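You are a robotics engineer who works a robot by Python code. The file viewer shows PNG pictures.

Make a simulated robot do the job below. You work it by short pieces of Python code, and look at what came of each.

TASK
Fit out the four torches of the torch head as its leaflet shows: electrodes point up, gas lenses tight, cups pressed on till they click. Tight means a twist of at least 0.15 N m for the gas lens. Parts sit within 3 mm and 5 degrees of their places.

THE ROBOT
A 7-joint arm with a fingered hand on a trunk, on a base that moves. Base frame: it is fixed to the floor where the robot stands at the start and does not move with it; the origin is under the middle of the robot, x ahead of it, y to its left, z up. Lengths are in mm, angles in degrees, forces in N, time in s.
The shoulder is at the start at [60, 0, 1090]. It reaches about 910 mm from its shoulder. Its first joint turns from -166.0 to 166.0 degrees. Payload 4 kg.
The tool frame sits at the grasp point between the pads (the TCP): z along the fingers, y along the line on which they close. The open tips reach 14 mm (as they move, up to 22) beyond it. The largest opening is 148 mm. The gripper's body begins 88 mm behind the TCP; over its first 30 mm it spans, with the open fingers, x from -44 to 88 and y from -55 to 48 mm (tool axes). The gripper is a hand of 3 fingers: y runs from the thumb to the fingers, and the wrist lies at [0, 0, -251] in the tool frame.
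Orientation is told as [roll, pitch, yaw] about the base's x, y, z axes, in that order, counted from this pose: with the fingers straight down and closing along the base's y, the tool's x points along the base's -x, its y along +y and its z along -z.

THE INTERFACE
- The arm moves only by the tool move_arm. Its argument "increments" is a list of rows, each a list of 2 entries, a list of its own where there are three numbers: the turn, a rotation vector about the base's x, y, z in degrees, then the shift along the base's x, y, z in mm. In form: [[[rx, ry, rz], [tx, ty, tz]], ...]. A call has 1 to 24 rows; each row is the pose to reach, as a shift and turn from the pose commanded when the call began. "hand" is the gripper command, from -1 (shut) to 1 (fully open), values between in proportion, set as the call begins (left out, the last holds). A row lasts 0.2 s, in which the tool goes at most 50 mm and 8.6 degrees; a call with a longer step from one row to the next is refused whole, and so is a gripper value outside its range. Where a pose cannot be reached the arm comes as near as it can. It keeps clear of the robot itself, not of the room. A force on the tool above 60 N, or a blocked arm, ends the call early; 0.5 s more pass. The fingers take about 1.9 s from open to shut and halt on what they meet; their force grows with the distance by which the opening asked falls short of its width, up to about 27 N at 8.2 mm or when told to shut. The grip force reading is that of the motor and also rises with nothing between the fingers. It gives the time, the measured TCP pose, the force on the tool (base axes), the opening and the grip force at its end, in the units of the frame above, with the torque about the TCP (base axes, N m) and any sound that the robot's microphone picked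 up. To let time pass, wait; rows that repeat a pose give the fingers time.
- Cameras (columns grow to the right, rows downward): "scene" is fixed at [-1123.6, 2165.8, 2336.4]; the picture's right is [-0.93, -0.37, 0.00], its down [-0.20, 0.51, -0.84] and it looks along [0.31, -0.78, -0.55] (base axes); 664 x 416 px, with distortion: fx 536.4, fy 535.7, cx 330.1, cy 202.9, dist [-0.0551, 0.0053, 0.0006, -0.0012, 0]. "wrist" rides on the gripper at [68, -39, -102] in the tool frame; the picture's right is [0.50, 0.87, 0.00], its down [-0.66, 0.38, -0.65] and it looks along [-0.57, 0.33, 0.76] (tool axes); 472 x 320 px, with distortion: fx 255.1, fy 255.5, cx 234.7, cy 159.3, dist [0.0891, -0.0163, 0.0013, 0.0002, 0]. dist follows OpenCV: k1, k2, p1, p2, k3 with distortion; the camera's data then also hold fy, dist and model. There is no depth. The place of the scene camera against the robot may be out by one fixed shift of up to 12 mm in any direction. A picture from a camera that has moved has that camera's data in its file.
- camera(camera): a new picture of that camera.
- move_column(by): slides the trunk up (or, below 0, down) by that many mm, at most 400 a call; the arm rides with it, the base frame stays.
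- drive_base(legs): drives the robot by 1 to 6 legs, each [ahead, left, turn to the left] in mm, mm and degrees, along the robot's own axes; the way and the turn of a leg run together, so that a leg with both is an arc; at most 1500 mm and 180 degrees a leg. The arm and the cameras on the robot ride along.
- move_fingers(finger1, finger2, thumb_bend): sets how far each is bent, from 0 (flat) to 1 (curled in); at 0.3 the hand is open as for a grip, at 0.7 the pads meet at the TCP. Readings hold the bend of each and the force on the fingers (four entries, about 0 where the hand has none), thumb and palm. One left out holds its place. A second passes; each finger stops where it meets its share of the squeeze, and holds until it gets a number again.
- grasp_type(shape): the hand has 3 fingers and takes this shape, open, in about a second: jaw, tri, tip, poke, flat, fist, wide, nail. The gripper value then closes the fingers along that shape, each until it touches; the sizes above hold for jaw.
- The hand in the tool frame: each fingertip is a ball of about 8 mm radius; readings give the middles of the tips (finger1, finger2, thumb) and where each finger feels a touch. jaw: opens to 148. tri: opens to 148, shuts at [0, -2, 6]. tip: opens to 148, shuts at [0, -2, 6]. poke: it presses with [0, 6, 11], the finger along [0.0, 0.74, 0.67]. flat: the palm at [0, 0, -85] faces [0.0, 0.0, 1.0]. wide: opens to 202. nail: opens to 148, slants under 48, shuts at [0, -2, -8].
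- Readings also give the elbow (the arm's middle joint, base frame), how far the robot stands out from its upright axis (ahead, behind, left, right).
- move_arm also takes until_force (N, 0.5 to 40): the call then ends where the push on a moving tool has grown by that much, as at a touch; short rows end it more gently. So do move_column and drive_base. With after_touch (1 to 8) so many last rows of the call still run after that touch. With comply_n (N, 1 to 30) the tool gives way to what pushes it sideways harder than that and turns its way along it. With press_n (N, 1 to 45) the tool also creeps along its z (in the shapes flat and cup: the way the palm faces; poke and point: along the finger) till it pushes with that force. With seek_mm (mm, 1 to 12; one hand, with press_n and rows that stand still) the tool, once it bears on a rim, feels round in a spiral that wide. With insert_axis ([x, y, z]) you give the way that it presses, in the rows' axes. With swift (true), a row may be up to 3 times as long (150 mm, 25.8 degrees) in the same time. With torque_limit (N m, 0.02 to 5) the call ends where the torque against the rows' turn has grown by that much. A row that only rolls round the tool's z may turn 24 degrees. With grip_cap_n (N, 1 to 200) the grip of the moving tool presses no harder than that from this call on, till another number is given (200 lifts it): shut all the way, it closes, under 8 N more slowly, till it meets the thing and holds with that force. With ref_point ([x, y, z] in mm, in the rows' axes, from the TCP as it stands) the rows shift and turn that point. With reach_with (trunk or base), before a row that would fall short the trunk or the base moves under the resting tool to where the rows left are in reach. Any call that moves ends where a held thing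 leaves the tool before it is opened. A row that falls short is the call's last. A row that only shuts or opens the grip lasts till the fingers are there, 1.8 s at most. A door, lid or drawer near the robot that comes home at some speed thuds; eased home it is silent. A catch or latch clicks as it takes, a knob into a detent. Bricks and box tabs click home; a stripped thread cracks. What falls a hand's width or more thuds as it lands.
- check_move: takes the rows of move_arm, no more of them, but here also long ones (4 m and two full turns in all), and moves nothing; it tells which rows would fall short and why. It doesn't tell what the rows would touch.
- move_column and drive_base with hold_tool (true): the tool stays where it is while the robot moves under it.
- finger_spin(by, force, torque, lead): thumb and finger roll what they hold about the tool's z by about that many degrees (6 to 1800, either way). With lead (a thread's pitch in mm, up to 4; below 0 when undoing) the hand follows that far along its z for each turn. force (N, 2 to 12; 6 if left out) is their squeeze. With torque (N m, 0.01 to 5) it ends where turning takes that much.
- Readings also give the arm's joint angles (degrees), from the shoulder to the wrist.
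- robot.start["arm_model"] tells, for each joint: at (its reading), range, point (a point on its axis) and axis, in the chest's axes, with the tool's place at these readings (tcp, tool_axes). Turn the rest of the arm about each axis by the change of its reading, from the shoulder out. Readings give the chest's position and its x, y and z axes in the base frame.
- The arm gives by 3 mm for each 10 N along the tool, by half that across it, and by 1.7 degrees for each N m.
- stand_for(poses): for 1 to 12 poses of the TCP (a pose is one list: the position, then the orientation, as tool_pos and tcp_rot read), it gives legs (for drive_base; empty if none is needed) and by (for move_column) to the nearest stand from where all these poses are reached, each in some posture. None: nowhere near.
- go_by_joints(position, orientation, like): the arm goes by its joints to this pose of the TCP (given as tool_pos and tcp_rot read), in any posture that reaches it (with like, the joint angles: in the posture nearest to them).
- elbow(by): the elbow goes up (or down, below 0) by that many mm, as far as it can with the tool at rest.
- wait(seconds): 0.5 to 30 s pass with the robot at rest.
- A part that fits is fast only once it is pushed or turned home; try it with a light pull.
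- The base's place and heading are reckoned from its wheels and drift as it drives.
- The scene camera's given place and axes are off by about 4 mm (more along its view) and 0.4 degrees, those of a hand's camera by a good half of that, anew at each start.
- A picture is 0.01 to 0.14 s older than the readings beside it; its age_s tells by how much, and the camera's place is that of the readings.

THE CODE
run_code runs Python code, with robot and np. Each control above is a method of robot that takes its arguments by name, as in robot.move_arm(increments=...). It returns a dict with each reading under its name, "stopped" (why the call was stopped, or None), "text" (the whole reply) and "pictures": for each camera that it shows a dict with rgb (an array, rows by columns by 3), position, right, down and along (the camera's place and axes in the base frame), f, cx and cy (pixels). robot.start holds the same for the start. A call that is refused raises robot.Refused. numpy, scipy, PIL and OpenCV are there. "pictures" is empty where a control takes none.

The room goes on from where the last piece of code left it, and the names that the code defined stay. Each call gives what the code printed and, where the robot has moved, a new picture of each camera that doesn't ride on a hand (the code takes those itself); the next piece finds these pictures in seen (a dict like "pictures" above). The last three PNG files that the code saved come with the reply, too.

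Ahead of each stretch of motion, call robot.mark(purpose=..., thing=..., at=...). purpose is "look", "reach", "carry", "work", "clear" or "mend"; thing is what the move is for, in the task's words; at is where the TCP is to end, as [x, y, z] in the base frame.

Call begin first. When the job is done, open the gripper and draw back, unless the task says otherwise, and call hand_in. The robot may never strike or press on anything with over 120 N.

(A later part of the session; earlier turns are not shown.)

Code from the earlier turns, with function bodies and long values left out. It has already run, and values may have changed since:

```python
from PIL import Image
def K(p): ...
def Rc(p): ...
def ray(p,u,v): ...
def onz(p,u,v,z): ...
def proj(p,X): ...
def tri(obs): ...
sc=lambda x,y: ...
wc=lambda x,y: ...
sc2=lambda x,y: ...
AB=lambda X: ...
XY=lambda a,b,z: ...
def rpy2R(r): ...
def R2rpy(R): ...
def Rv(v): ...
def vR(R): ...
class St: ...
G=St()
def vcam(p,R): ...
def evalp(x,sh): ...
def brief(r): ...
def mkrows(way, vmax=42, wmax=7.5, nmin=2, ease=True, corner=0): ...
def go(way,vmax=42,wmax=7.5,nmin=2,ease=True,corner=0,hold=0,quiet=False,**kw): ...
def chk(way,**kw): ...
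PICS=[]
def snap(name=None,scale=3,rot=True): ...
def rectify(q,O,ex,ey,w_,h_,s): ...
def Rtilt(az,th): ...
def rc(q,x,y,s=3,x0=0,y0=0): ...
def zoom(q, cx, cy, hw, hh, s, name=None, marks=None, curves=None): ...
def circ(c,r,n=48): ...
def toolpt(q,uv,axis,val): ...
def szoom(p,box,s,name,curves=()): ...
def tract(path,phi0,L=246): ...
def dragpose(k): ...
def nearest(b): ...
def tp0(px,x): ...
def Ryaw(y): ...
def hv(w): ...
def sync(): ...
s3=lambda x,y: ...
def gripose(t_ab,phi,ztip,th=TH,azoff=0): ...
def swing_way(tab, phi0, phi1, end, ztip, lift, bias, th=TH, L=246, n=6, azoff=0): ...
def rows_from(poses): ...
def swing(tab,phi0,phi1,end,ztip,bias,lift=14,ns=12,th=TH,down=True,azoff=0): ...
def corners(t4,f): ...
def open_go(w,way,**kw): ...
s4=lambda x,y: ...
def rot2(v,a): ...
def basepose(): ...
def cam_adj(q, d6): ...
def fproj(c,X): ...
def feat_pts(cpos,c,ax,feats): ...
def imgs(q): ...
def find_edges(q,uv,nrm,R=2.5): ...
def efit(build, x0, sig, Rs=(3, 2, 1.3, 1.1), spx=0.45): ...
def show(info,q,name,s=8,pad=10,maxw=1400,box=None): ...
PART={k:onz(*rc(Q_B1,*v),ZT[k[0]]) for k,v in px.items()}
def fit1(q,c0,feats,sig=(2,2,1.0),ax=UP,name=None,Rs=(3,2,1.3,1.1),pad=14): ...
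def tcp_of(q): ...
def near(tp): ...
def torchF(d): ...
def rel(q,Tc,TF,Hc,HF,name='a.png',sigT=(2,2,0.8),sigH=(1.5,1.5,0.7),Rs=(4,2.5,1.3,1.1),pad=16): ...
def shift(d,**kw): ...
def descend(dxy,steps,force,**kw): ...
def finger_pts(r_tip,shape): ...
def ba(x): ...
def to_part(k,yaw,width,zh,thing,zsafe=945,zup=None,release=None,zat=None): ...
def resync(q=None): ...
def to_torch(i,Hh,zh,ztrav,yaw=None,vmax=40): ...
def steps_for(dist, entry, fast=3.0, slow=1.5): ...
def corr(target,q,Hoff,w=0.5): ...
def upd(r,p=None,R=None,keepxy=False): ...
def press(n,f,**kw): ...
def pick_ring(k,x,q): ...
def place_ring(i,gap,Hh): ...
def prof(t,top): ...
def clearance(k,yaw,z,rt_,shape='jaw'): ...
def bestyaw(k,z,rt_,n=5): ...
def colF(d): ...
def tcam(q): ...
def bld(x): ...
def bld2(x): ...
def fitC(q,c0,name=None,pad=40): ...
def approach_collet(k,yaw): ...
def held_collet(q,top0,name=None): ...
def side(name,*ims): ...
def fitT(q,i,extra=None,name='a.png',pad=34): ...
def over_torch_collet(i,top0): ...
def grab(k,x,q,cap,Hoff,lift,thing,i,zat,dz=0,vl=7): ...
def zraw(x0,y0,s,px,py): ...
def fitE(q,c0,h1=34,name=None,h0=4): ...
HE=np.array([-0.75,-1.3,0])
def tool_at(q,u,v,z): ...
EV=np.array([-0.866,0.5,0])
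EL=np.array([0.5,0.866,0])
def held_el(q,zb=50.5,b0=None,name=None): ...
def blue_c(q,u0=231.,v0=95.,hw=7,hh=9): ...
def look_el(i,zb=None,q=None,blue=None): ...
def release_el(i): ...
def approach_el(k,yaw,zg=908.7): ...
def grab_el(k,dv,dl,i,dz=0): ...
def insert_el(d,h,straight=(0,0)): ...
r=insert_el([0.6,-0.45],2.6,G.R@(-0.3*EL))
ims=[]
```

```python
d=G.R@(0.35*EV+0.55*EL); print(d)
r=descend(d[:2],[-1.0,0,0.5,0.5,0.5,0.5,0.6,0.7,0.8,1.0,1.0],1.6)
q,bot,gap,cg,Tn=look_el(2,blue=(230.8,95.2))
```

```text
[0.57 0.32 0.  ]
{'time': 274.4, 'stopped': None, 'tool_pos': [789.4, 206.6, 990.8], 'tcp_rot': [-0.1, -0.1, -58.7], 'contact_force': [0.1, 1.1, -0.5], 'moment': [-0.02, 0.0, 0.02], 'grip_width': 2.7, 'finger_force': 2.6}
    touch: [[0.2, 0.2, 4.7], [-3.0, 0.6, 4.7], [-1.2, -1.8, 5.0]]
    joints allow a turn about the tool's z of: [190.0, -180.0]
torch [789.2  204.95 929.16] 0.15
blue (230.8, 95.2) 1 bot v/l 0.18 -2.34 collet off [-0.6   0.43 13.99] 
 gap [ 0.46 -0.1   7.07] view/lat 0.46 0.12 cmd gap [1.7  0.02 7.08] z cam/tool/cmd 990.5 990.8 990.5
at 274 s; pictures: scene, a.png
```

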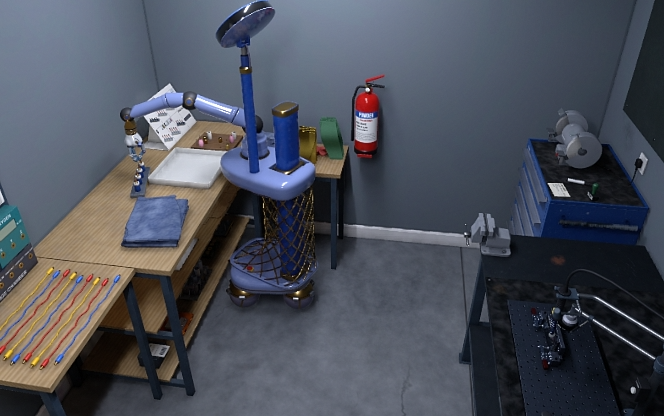

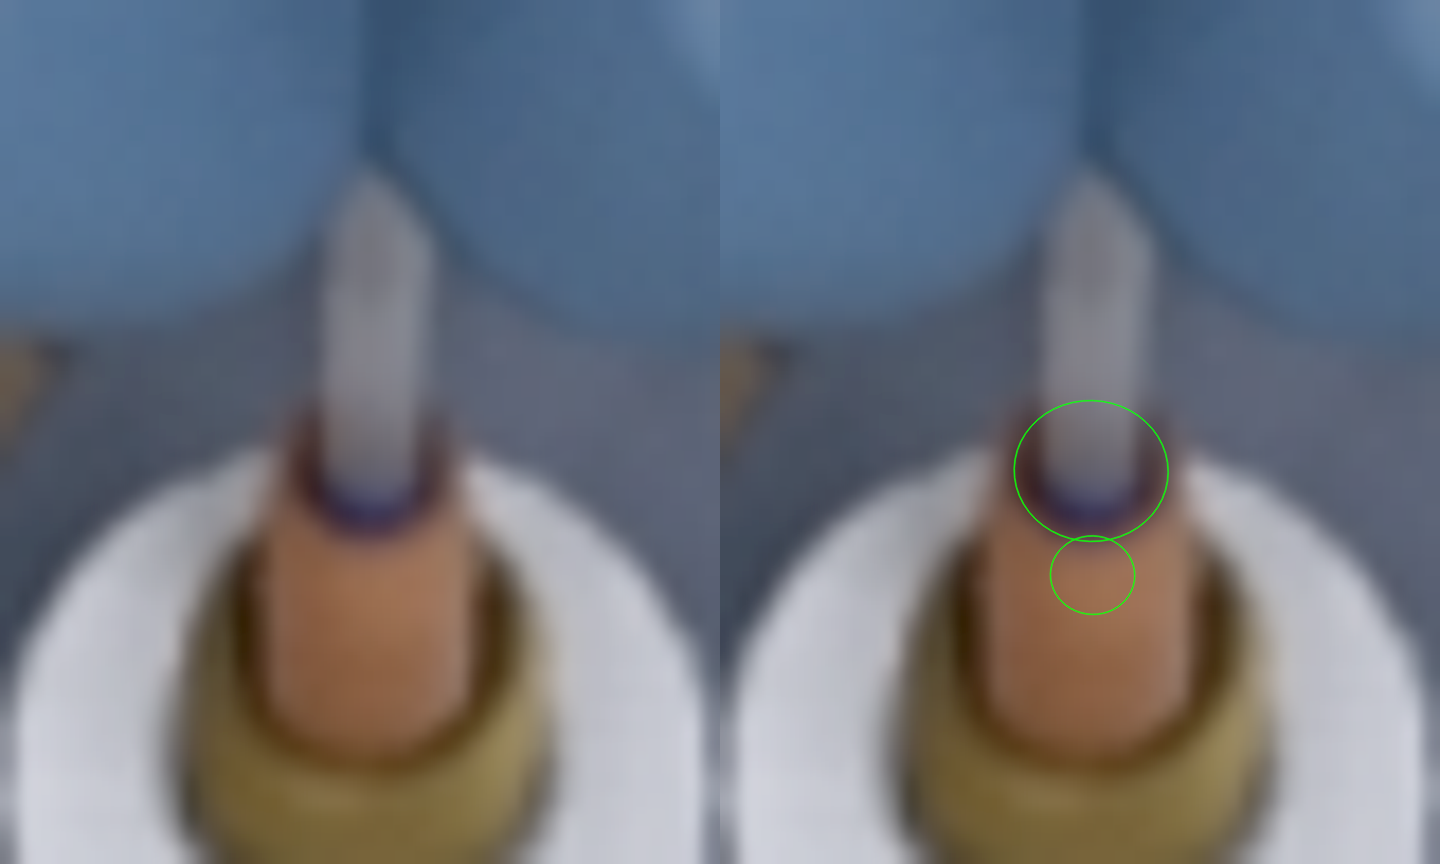

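```python
def seat_el(rest,dxy=(0,0)):
    m=int(np.ceil((rest-7)/3.4)); st=[1.5,2.5]+[(rest-7)/m]*m+[1.8]+[1.2]*6
    r=descend(dxy,st,2.0); q=snap(); zoom(q,233,118,40,55,8,'b.png'); print(G.p,tcp_of(q)[0]); return r
r=seat_el(29.5)
```

```text
{'time': 277.9, 'stopped': "stopped in row 15: the force on the tool changed by as much as was asked; the commanded pose now lies on the row's line, as far along as the tool got", 'tool_pos': [790.1, 206.6, 961.0], 'tcp_rot': [-0.1, -0.1, -58.7], 'contact_force': [-0.5, -0.5, 0.9], 'moment': [0.01, -0.02, -0.02], 'grip_width': 1.6, 'finger_force': 2.8}
    touch: [[-1.4, 0.2, 5.1], [-3.0, 0.5, 5.9], [-2.4, -2.3, 5.7]]
    joints allow a turn about the tool's z of: [190.0, -190.0]
    stopped in row 15: the force on the tool changed by as much as was asked; the commanded pose now lies on the row's line, as far along as the tool got
[788.97 206.44 961.  ] [789.4  208.26 961.23]
at 278 s; pictures: scene, b.png
```

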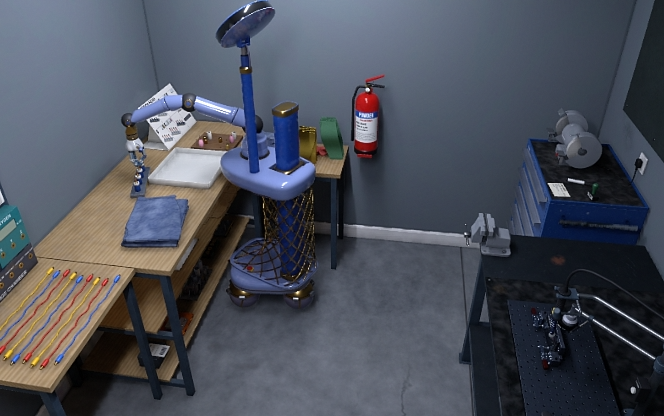

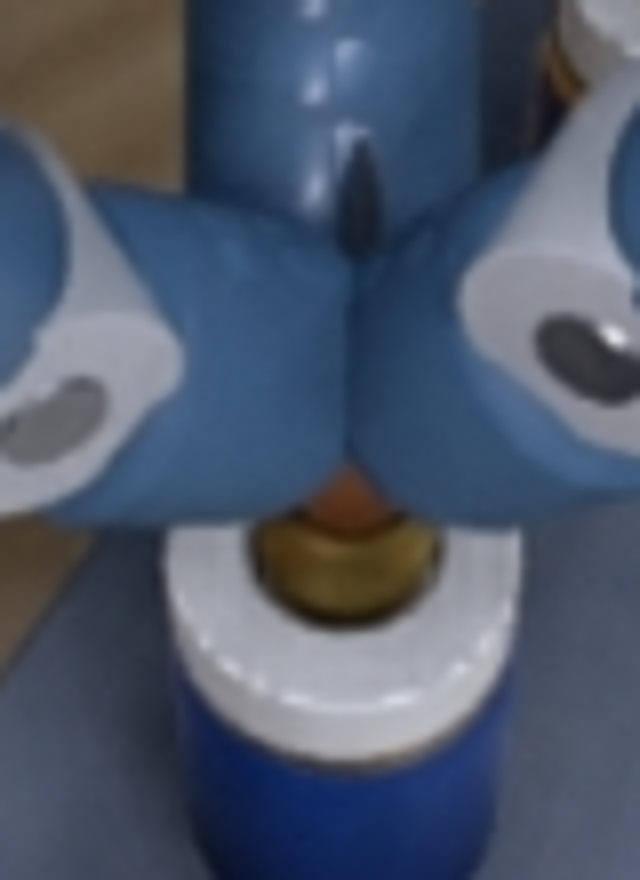

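```python
def approach_el(k,yaw,zg=908.9):
    q=to_part(k,yaw,12.5,936,'electrode',zsafe=957,zup=1002,zat=909); resync(q)
    x,a1=fitE(q,PART[k])
    d=corr(x,q,HE,0.55); d[2]=zg-G.p[2]; print(d)
    r=go([(G.p+[d[0],d[1],-6],G.R),(G.p+d,G.R)],vmax=5,until_force=2)
    q=snap(); x,a2=fitE(q,x,h1=14); side('a.png',a1,a2,zoom(q,233,128,30,45,8)[0])
    tc,Rq=tcp_of(q); h=Rq.T@(x-tc); print('hole v/l',h@EV,h@EL-(-1.5)); return q,x
a0=release_el(2); Image.fromarray(a0).save('b.png')
q,x=approach_el('e3',-108)
```

```text
{'time': 283.4, 'stopped': None, 'tool_pos': [732.2, -289.8, 936.0], 'tcp_rot': [0.2, 0.1, -107.9], 'contact_force': [0.1, 0.3, -0.5], 'moment': [0.02, -0.01, 0.0], 'grip_width': 12.1, 'finger_force': 0.1}
    joints allow a turn about the tool's z of: [210.0, -200.0]
hole [ 729.7  -287.96  869.46] tilt [0.46 0.14] 0.42 in tool [ 0.69 -0.23 65.87]
[  0.96   1.38 -26.97]
{'time': 285.2, 'stopped': None, 'tool_pos': [733.2, -287.7, 909.9], 'tcp_rot': [0.3, 0.1, -107.9], 'contact_force': [-0.4, -0.4, -0.3], 'moment': [0.02, 0.02, 0.0], 'grip_width': 12.1, 'finger_force': 0.1}
    joints allow a turn about the tool's z of: [210.0, -200.0]
hole [ 730.24 -286.98  869.48] tilt [-0.6  -0.12] 0.31 in tool [-0.61 -1.02 39.78]
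hole v/l 0.015689693221695777 0.31474095231043653
at 285 s; pictures: scene, b.png, a.png
```

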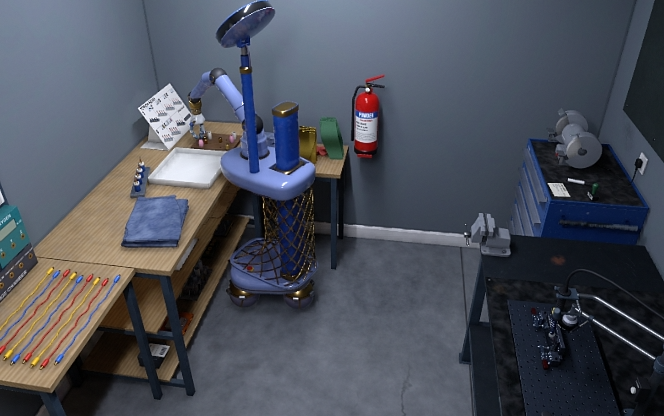

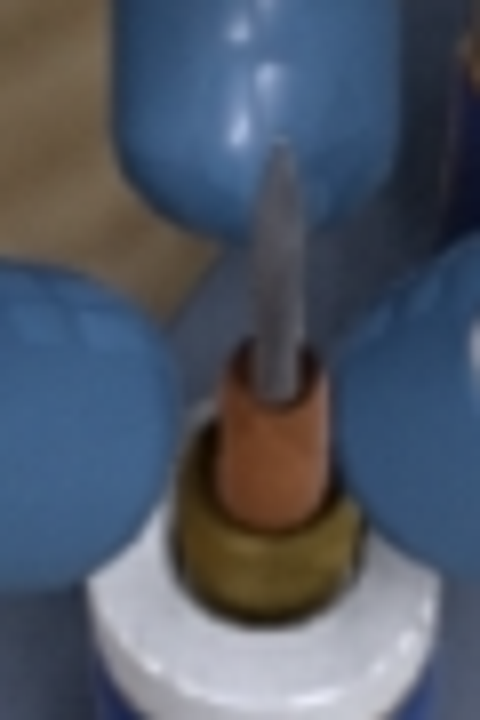

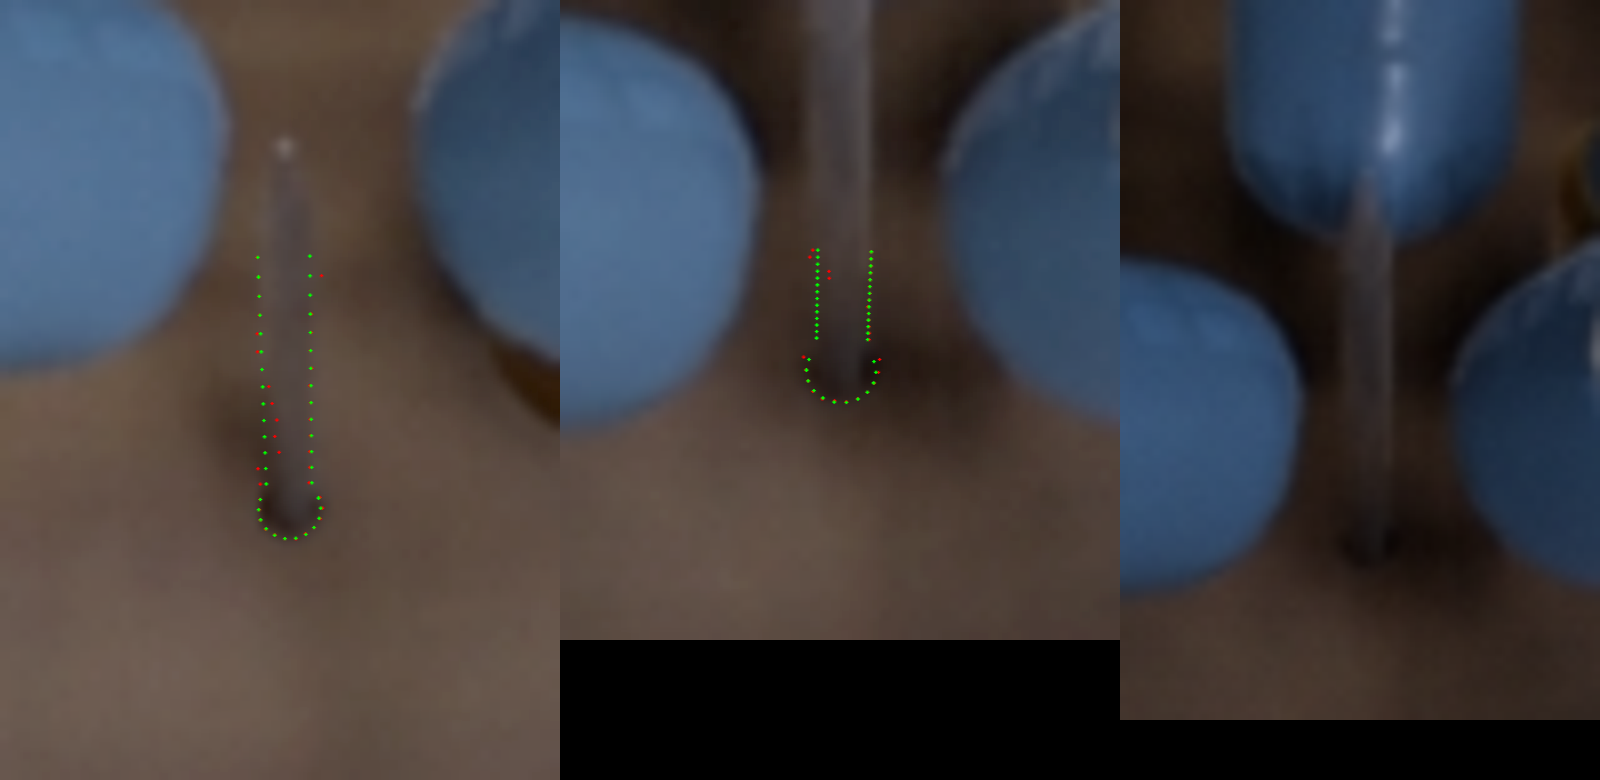

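```python
bot=grab_el('e3',0.0,0.5,3,dz=-0.5)
if bot is not None:
    ZB=bot[2]; q=to_torch(3,bot,943.2+ZB+4.0,1012,vmax=36)
    q,bot,gap,cg,Tn=look_el(3,q=q); a=zoom(q,231,124,14,40,11)[0]; Image.fromarray((255*(a/255.)**0.7).astype(np.uint8)).save('c.png'); print(G.last['fingertips'])
```

```text
{'time': 286.5, 'stopped': None, 'tool_pos': [733.2, -287.9, 908.9], 'tcp_rot': [0.2, 0.1, -107.9], 'contact_force': [-0.6, 0.2, -0.7], 'moment': [0.0, -0.01, 0.01], 'grip_width': 0.0, 'finger_force': 2.8}
    mean force: [0.02, -0.19, 0.25]
    touch: [[0.9, 1.2, 6.1], [-1.4, 2.1, 5.9], [-0.1, 0.7, 5.7]]
    joints allow a turn about the tool's z of: [210.0, -200.0]
[3.1, 3.2, 0.0, 0.0, 2.9, 0.0] [[6.7, 4.1, 6.5], [-8.0, 4.3, 5.6], [-0.4, -6.0, 6.1]]
grip z (np.float64(909.7121926796885), np.float64(908.9))
[3.1, 3.2, 0.1, 0.1, 2.5, 0.0] [-0.2, -0.2, 0.2]
blue [232.65  97.  ] 0.7391304347826086 zb 57.10609633984431 v/l 2.8451715576694263 -1.1421273615460068
{'time': 291.9, 'stopped': None, 'tool_pos': [749.5, 267.0, 1003.9], 'tcp_rot': [-0.3, -0.1, -58.4], 'contact_force': [-0.4, 0.4, 0.4], 'moment': [0.02, 0.0, 0.03], 'grip_width': 0.0, 'finger_force': 3.0}
    touch: [[1.3, 2.6, 5.8], [-1.9, 2.5, 6.2], [-0.8, 1.6, 5.4]]
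    joints allow a turn about the tool's z of: [180.0, -190.0]
[3.2, 3.5, 0.0, 0.0, 2.0, 0.0]
torch [749.92 265.21 929.29] 0.2
blue [232.29  96.29] 0.82 bot v/l 2.33 -1.39 collet off [ 0.32  0.65 14.  ] 
 gap [ 0.94  1.35 -5.56] view/lat 0.19 1.67 cmd gap [ 0.57 -0.03 -3.97] z cam/tool/cmd 1006.0 1003.9 1004.3060963398443
[[6.7, 4.1, 6.5], [-8.0, 4.8, 5.6], [-0.4, -6.0, 6.1]]
at 292 s; pictures: scene, b.png, a.png, c.png
```

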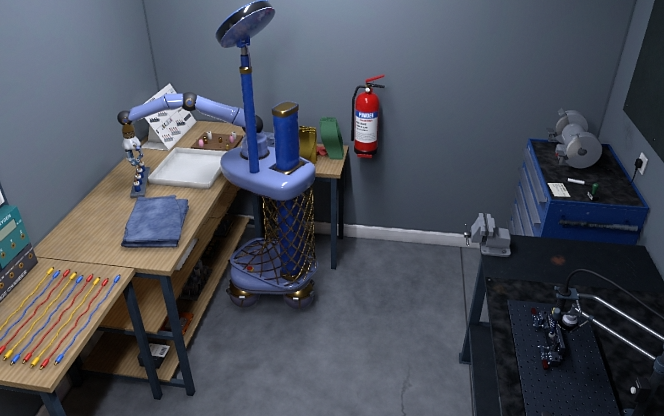

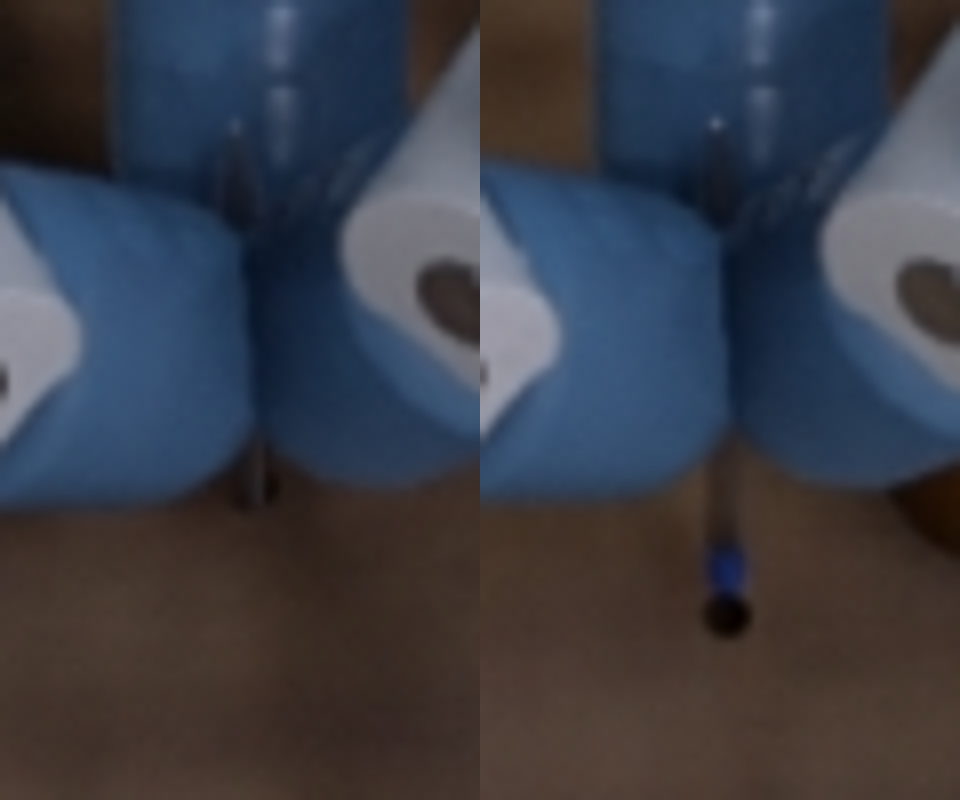

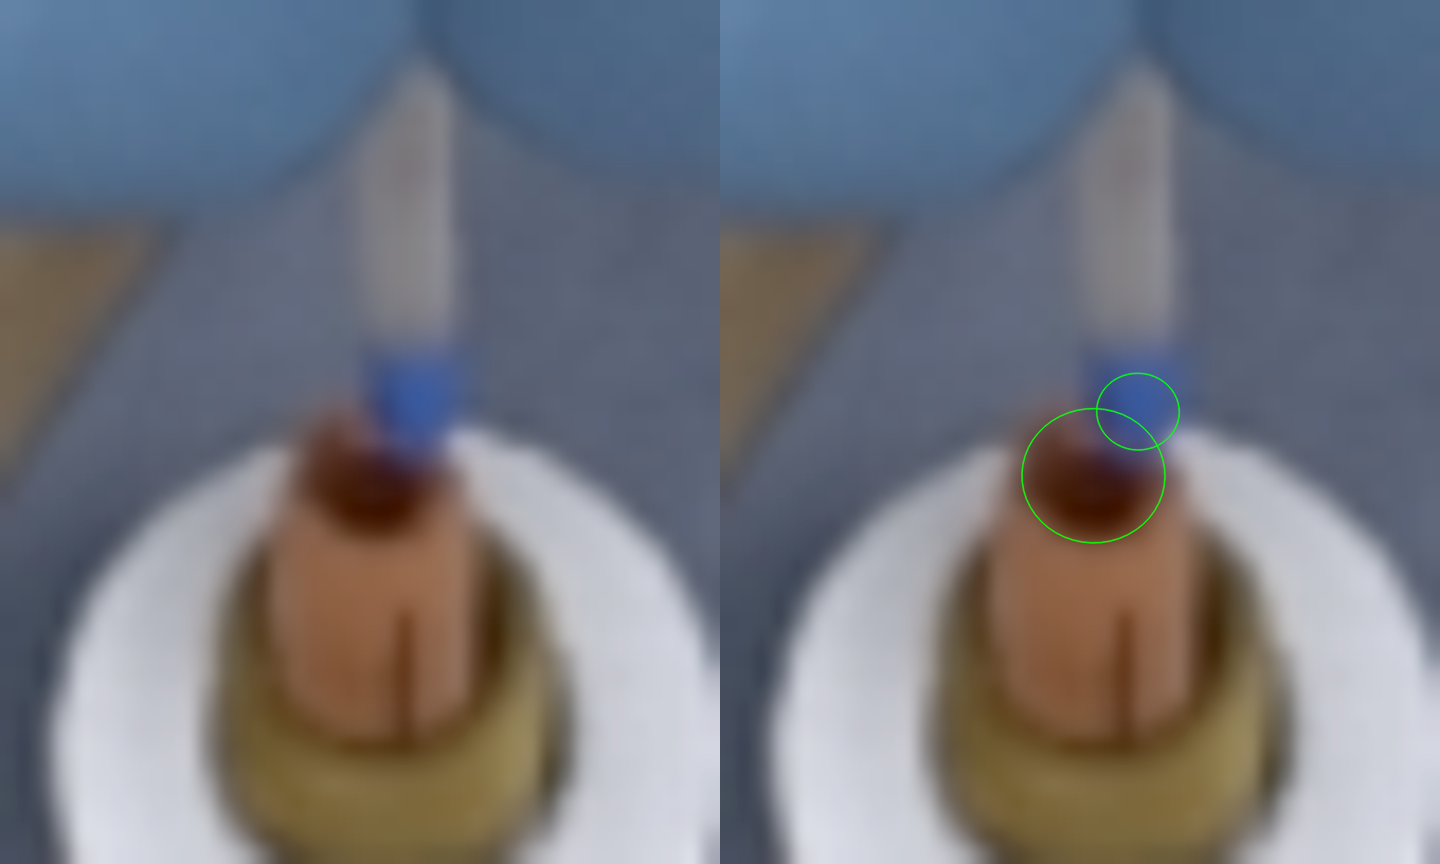

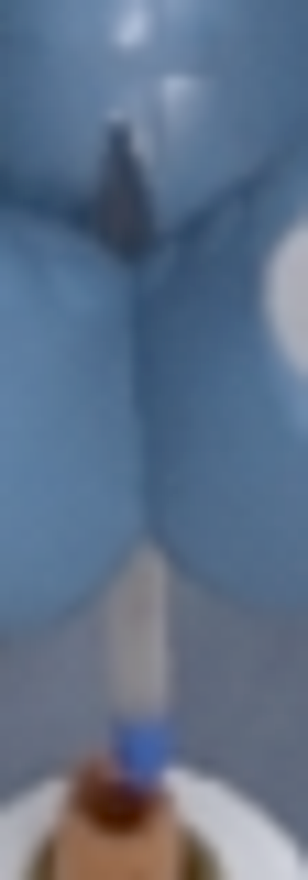

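```python
ZB=56.1
d=0.7*gap+0.3*cg; print(d)
r=descend(d[:2],[1.3,1.3,0.9,0],1.6)
q,bot,gap,cg,Tn=look_el(3)
```

```text
[ 0.83  0.93 -5.09]
{'time': 292.9, 'stopped': None, 'tool_pos': [751.8, 268.9, 1000.9], 'tcp_rot': [-0.2, -0.1, -58.4], 'contact_force': [0.3, 0.0, -0.9], 'moment': [0.03, 0.0, 0.0], 'grip_width': 0.0, 'finger_force': 2.8}
    touch: [[1.0, 3.0, 5.4], [-1.6, 2.9, 5.1], [-1.2, 1.5, 6.6]]
    joints allow a turn about the tool's z of: [180.0, -190.0]
torch [750.9 265.2 929.4] 0.17
blue [232.5   96.06] 0.85 bot v/l 1.65 -1.23 collet off [ 0.38  0.57 14.  ] 
 gap [-0.42 -1.07 -2.49] view/lat 0.14 -1.13 cmd gap [ 0.26 -1.43 -1.48] z cam/tool/cmd 1002.0 1000.9 1000.8060963398443
at 293 s; pictures: scene, a.png
```

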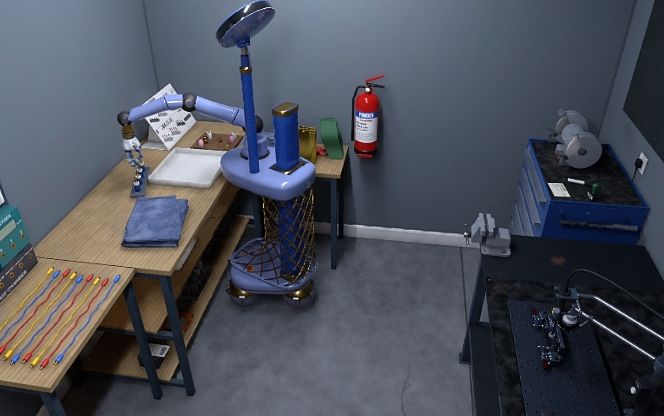

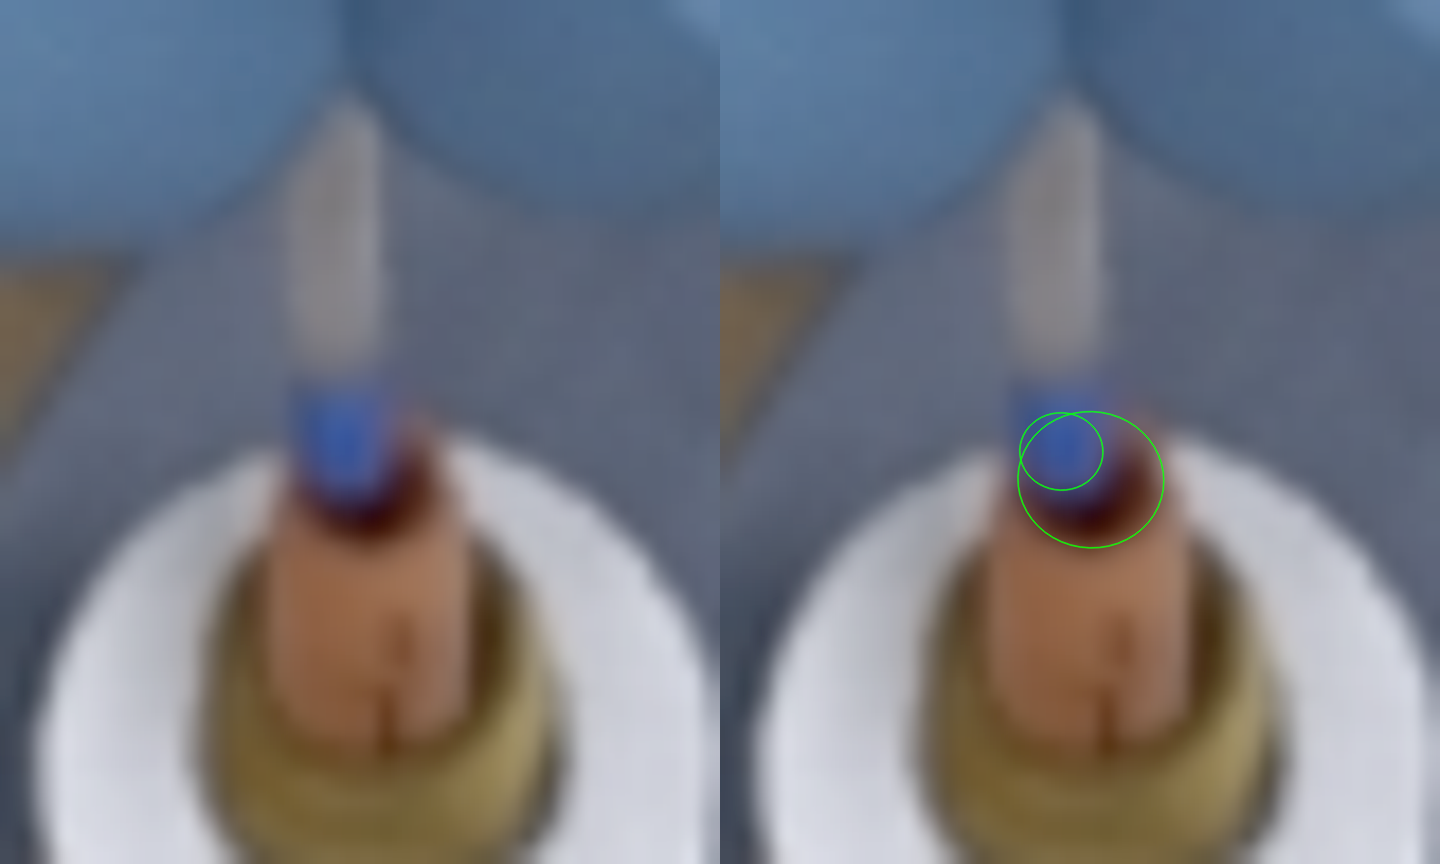

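```python
r=descend([-0.3,-1.0],[0,0.3,0.6,0.6,0.6,0.6,0.7,0.7,0.8,1.0,1.2,1.4],1.8)
q,bot,gap,cg,Tn=look_el(3,blue=(232.5,96.1))
```

```text
{'time': 295.7, 'stopped': None, 'tool_pos': [751.6, 268.6, 992.5], 'tcp_rot': [-0.2, -0.1, -58.4], 'contact_force': [-0.2, 0.5, 0.7], 'moment': [-0.03, 0.03, 0.0], 'grip_width': 0.0, 'finger_force': 2.5}
    touch: [[1.7, 3.3, 5.9], [-1.4, 3.0, 5.4], [-0.9, 1.1, 7.1]]
    joints allow a turn about the tool's z of: [180.0, -190.0]
torch [750.75 265.82 929.13] 0.22
blue (232.5, 96.1) 1 bot v/l 1.68 -1.23 collet off [ 0.23  0.98 14.  ] 
 gap [-0.75 -0.38  6.77] view/lat -0.48 -0.72 cmd gap [ 0.53 -0.41  7.02] z cam/tool/cmd 992.4 992.5 992.3060963398443
at 296 s; pictures: scene, a.png
```

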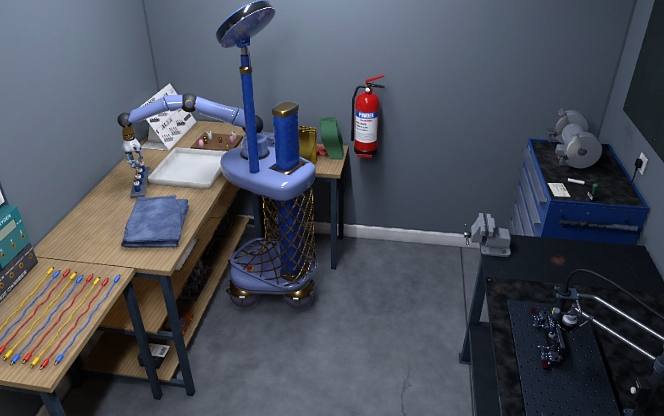

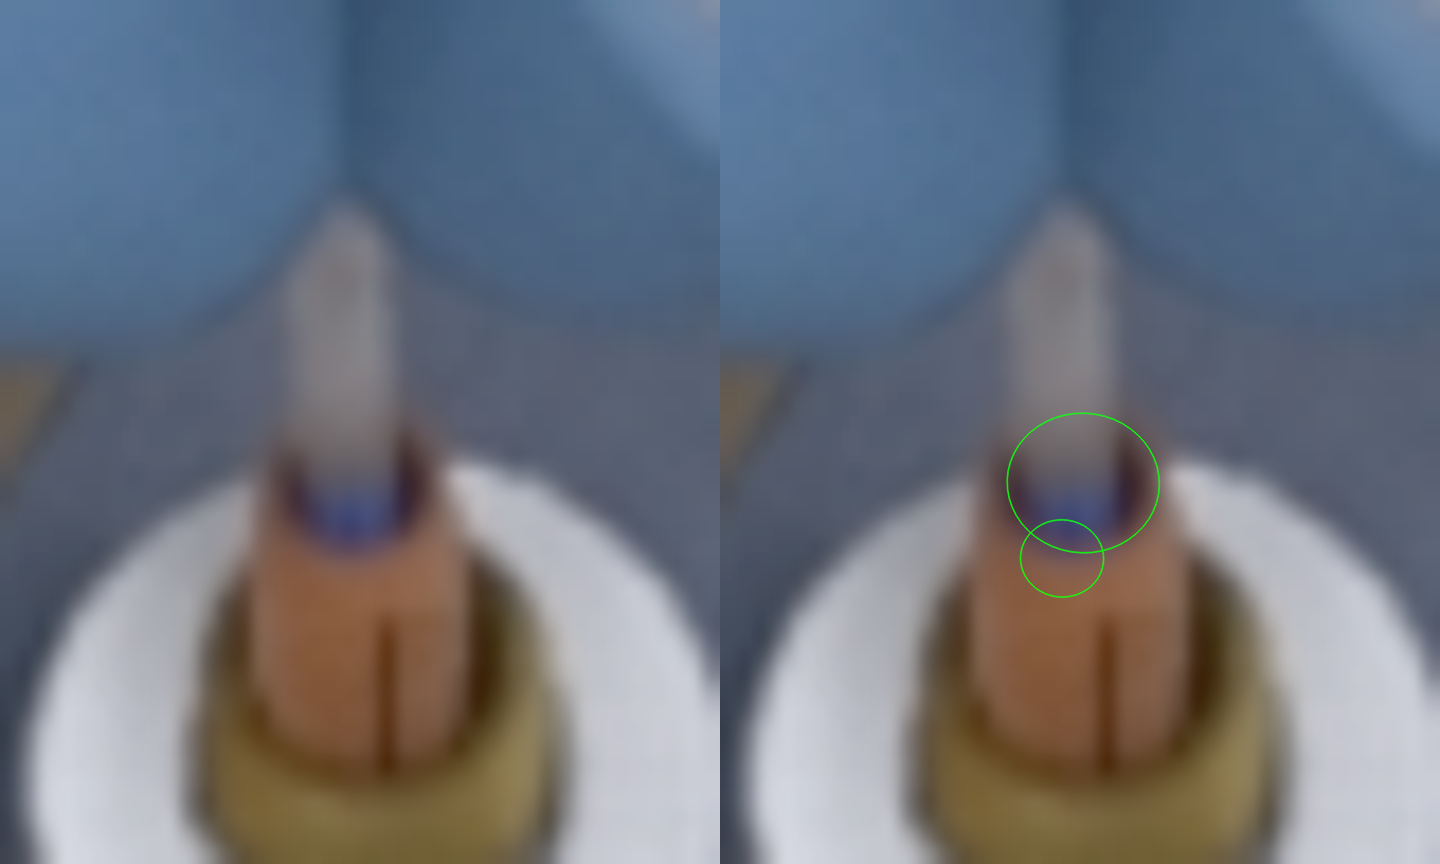

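```python
r=seat_el(29.7,(-0.6,-0.9))
if r['stopped'] and 959<G.mp[2]<965:
    a0=release_el(3); Image.fromarray(a0).save('b.png')
    q,x=approach_el('e4',-31.5)
```

```text
{'time': 299.0, 'stopped': "stopped in row 14: the force on the tool changed by as much as was asked; the commanded pose now lies on the row's line, as far along as the tool got", 'tool_pos': [752.2, 267.3, 961.7], 'tcp_rot': [-0.2, -0.1, -58.4], 'contact_force': [-0.7, 1.2, 0.6], 'moment': [0.0, 0.0, -0.03], 'grip_width': 0.0, 'finger_force': 3.1}
    touch: [[0.6, 3.1, 6.4], [-1.8, 3.0, 6.2], [-1.2, 0.6, 6.1]]
    joints allow a turn about the tool's z of: [180.0, -190.0]
    stopped in row 14: the force on the tool changed by as much as was asked; the commanded pose now lies on the row's line, as far along as the tool got
[749.68 266.83 961.7 ] [750.94 267.9  963.05]
{'time': 303.6, 'stopped': None, 'tool_pos': [724.3, -239.4, 935.1], 'tcp_rot': [-0.1, 0.2, -31.6], 'contact_force': [-0.3, -0.9, -0.8], 'moment': [-0.01, 0.02, 0.0], 'grip_width': 11.8, 'finger_force': 0.0}
    joints allow a turn about the tool's z of: [290.0, -130.0]
hole [ 722.86 -241.85  869.49] tilt [ 0.15 -0.02] 0.44 in tool [-1.32 -1.6  66.28]
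[ -0.06  -0.25 -26.87]
{'time': 305.3, 'stopped': None, 'tool_pos': [722.8, -241.3, 908.8], 'tcp_rot': [-0.1, 0.1, -31.6], 'contact_force': [0.1, 0.8, 0.3], 'moment': [-0.04, -0.01, 0.0], 'grip_width': 11.8, 'finger_force': 0.0}
    joints allow a turn about the tool's z of: [290.0, -130.0]
hole [ 721.09 -242.15  869.5 ] tilt [-0.2   0.87] 0.35 in tool [ 0.76 -1.99 40.76]
hole v/l -1.6549105377010203 0.15200031439661554
at 305 s; pictures: scene, b.png, a.png
```

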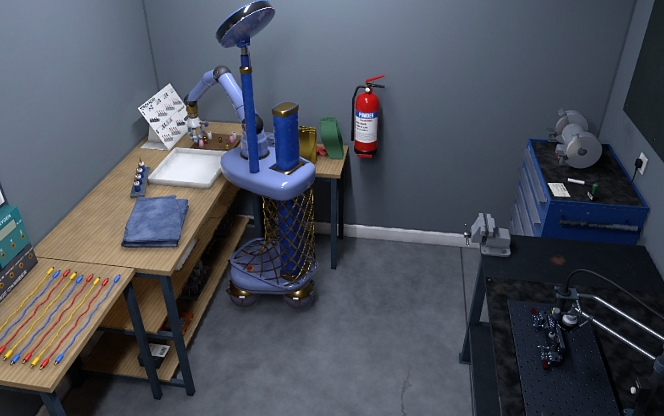

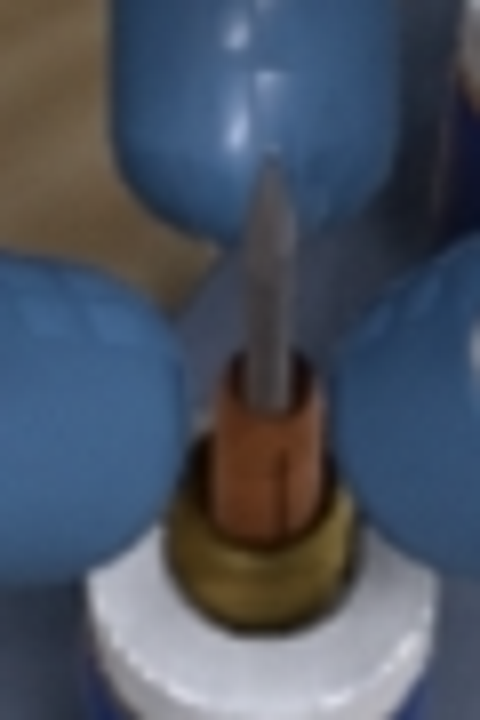

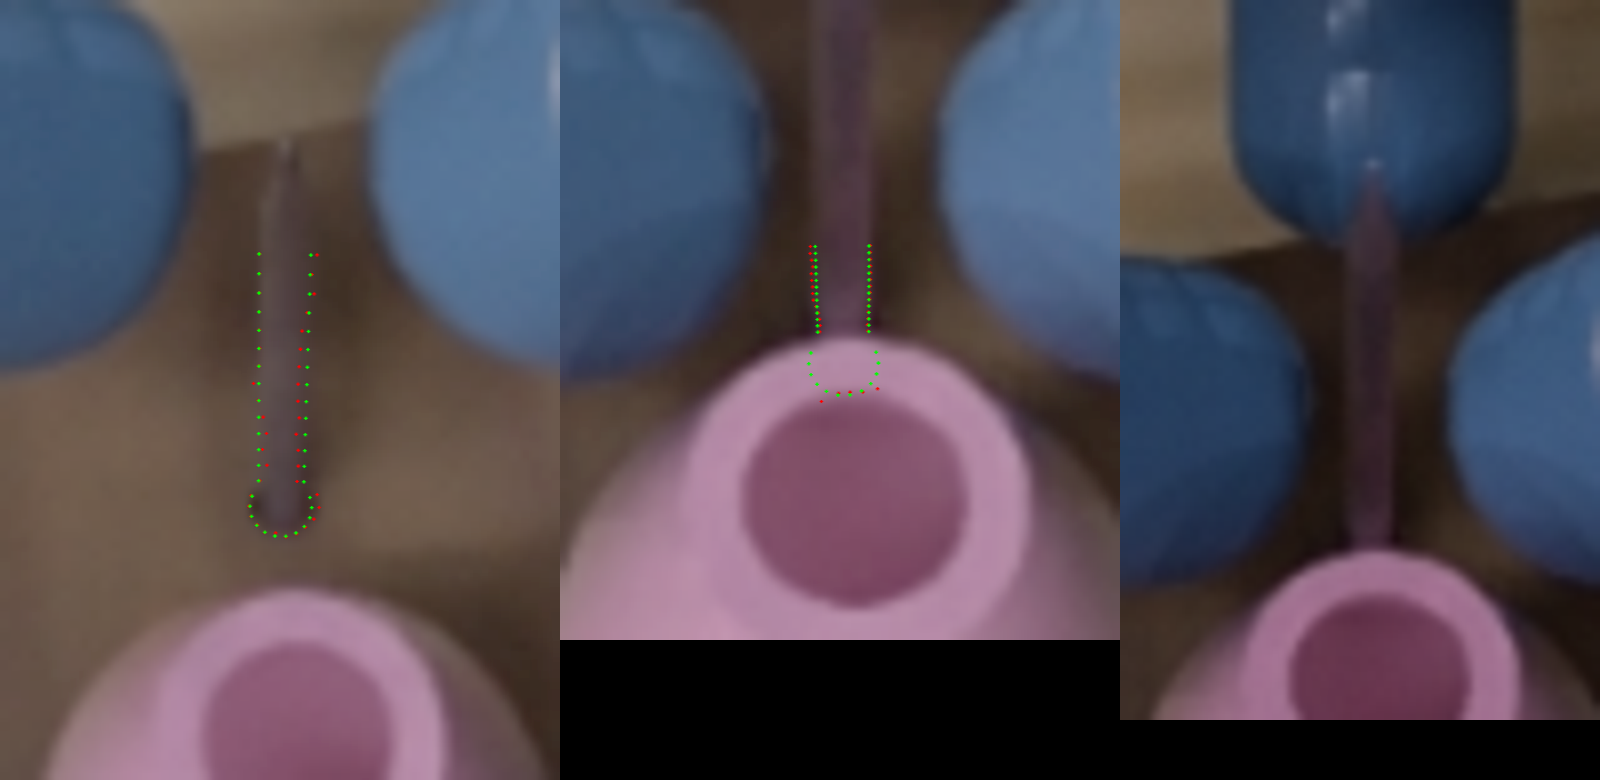

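```python
bot=grab_el('e4',0.5,0.0,4,dz=-0.3)
if bot is not None:
    ZB=bot[2]; q=to_torch(4,bot,943.2+ZB+3.5,1011,vmax=38)
    q,bot,gap,cg,Tn=look_el(4,q=q); a=zoom(q,231,124,14,40,11)[0]; Image.fromarray((255*(a/255.)**0.7).astype(np.uint8)).save('c.png'); print(G.last['fingertips'])
```

```text
{'time': 306.6, 'stopped': None, 'tool_pos': [724.4, -240.2, 908.0], 'tcp_rot': [-0.1, 0.0, -31.4], 'contact_force': [0.5, -0.7, 0.4], 'moment': [-0.02, 0.0, -0.02], 'grip_width': 0.0, 'finger_force': 2.9}
    mean force: [-0.36, -0.1, 0.43]
    touch: [[0.7, -0.2, 5.9], [-1.1, 1.3, 5.8], [-0.5, -2.3, 6.2]]
    joints allow a turn about the tool's z of: [290.0, -130.0]
[2.9, 3.1, 0.1, 0.1, 3.0, 0.1] [[6.9, 2.8, 5.2], [-7.3, 3.8, 6.2], [0.4, -8.0, 5.7]]
grip z (np.float64(910.3692162633755), np.float64(908.0))
[2.8, 2.9, 0.0, 0.0, 2.8, 0.1] [-0.1, 0.4, 0.7]
blue [232.82  94.43] 0.7716346153846153 zb 56.98460813168781 v/l 0.9244575000069142 -1.016881545179427
{'time': 312.2, 'stopped': None, 'tool_pos': [712.6, 329.1, 1001.6], 'tcp_rot': [-0.1, 0.2, -58.4], 'contact_force': [0.1, -0.1, -0.2], 'moment': [0.03, -0.03, 0.0], 'grip_width': 0.0, 'finger_force': 2.6}
    touch: [[0.1, 0.3, 5.3], [-0.9, 0.9, 6.4], [0.0, -2.5, 6.5]]
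    joints allow a turn about the tool's z of: [170.0, -200.0]
[2.7, 2.7, 0.0, 0.0, 2.9, 0.0]
torch [712.8  325.92 929.02] 0.23
blue [231.99  93.73] 0.82 bot v/l 0.42 -1.57 collet off [-0.04 -0.24 14.  ] 
 gap [ 0.88 -0.79 -2.57] view/lat 1.16 -0.28 cmd gap [ 0.71  0.25 -3.59] z cam/tool/cmd 1002.6 1001.6 1003.6846081316878
[[7.0, 3.2, 6.5], [-7.3, 3.8, 6.2], [0.4, -8.0, 5.7]]
at 312 s; pictures: scene, b.png, a.png, c.png
```

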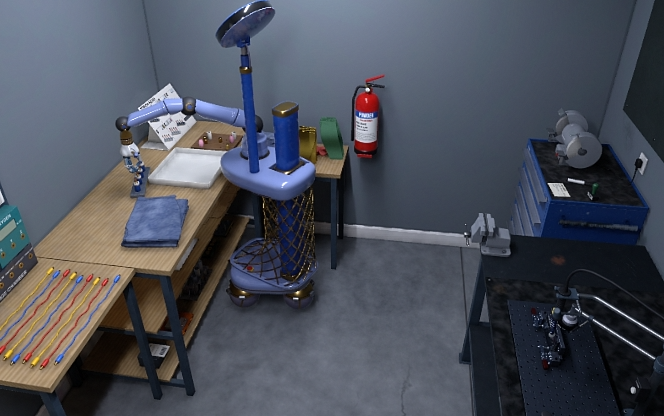

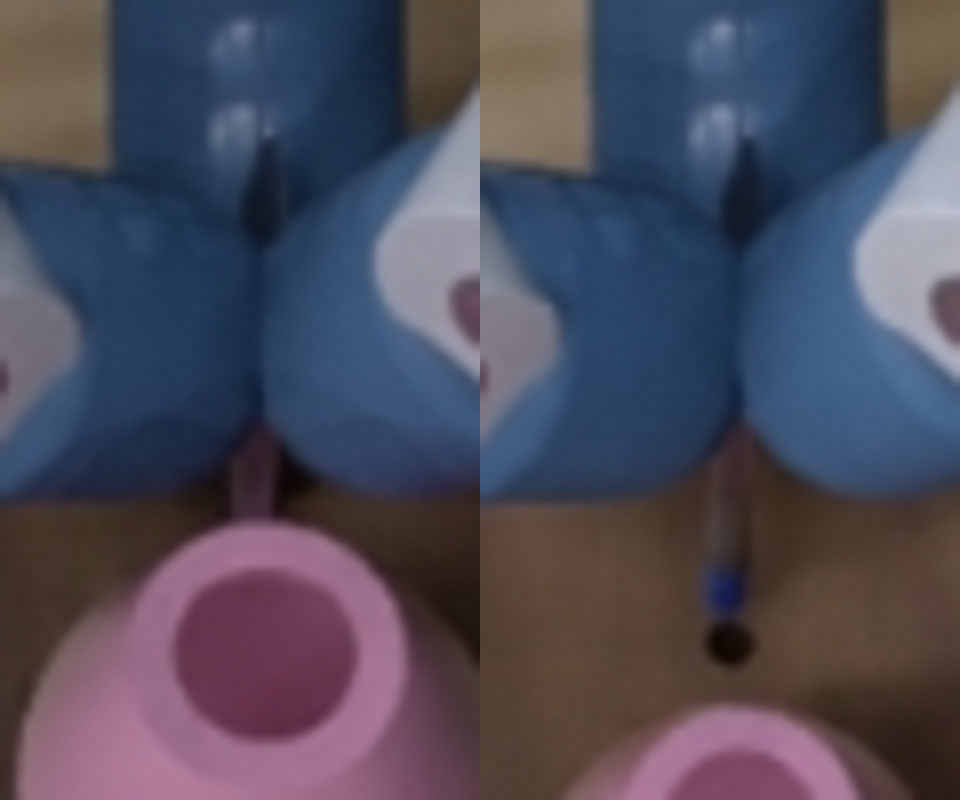

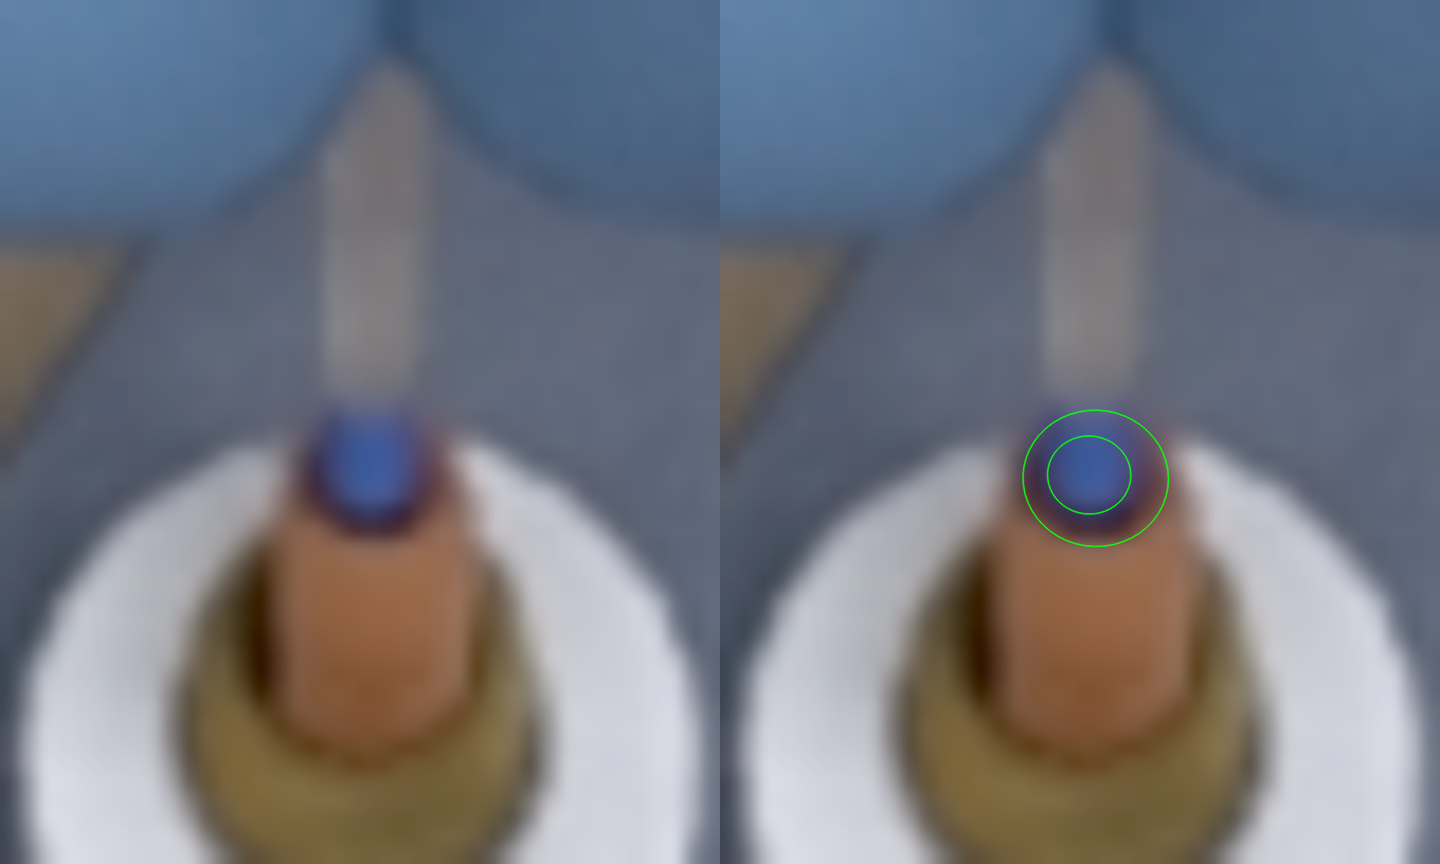

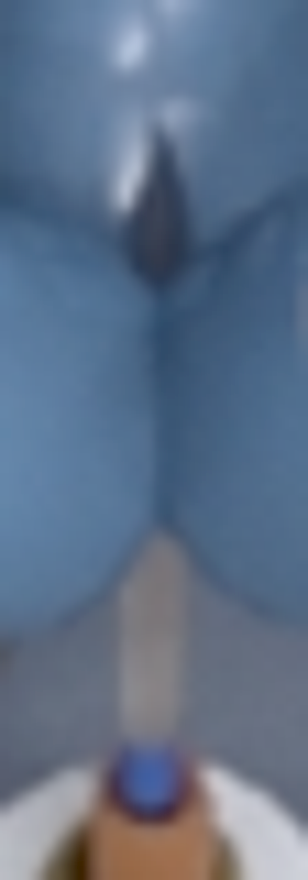

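```python
ZB=55.8
r=descend([1.0,-0.55],[0.7,0.9,0.6,0],1.6)
q,bot,gap,cg,Tn=look_el(4)
```

```text
{'time': 313.1, 'stopped': None, 'tool_pos': [714.3, 327.8, 1001.7], 'tcp_rot': [0.1, 0.1, -58.4], 'contact_force': [-0.1, -0.1, -0.9], 'moment': [0.0, -0.01, 0.03], 'grip_width': 0.0, 'finger_force': 2.7}
    touch: [[1.8, 0.3, 6.9], [-1.6, 1.7, 6.1], [-0.2, -2.0, 5.7]]
    joints allow a turn about the tool's z of: [170.0, -200.0]
torch [712.74 327.47 929.18] 0.18
blue [232.08  94.02] 0.8 bot v/l 0.04 -1.5 collet off [ 0.07 -0.5  14.  ] 
 gap [-1.01 -0.95 -4.04] view/lat -0.43 -1.31 cmd gap [ 0.01  0.55 -2.57] z cam/tool/cmd 1003.0 1001.7 1001.4846081316878
at 313 s; pictures: scene, a.png
```

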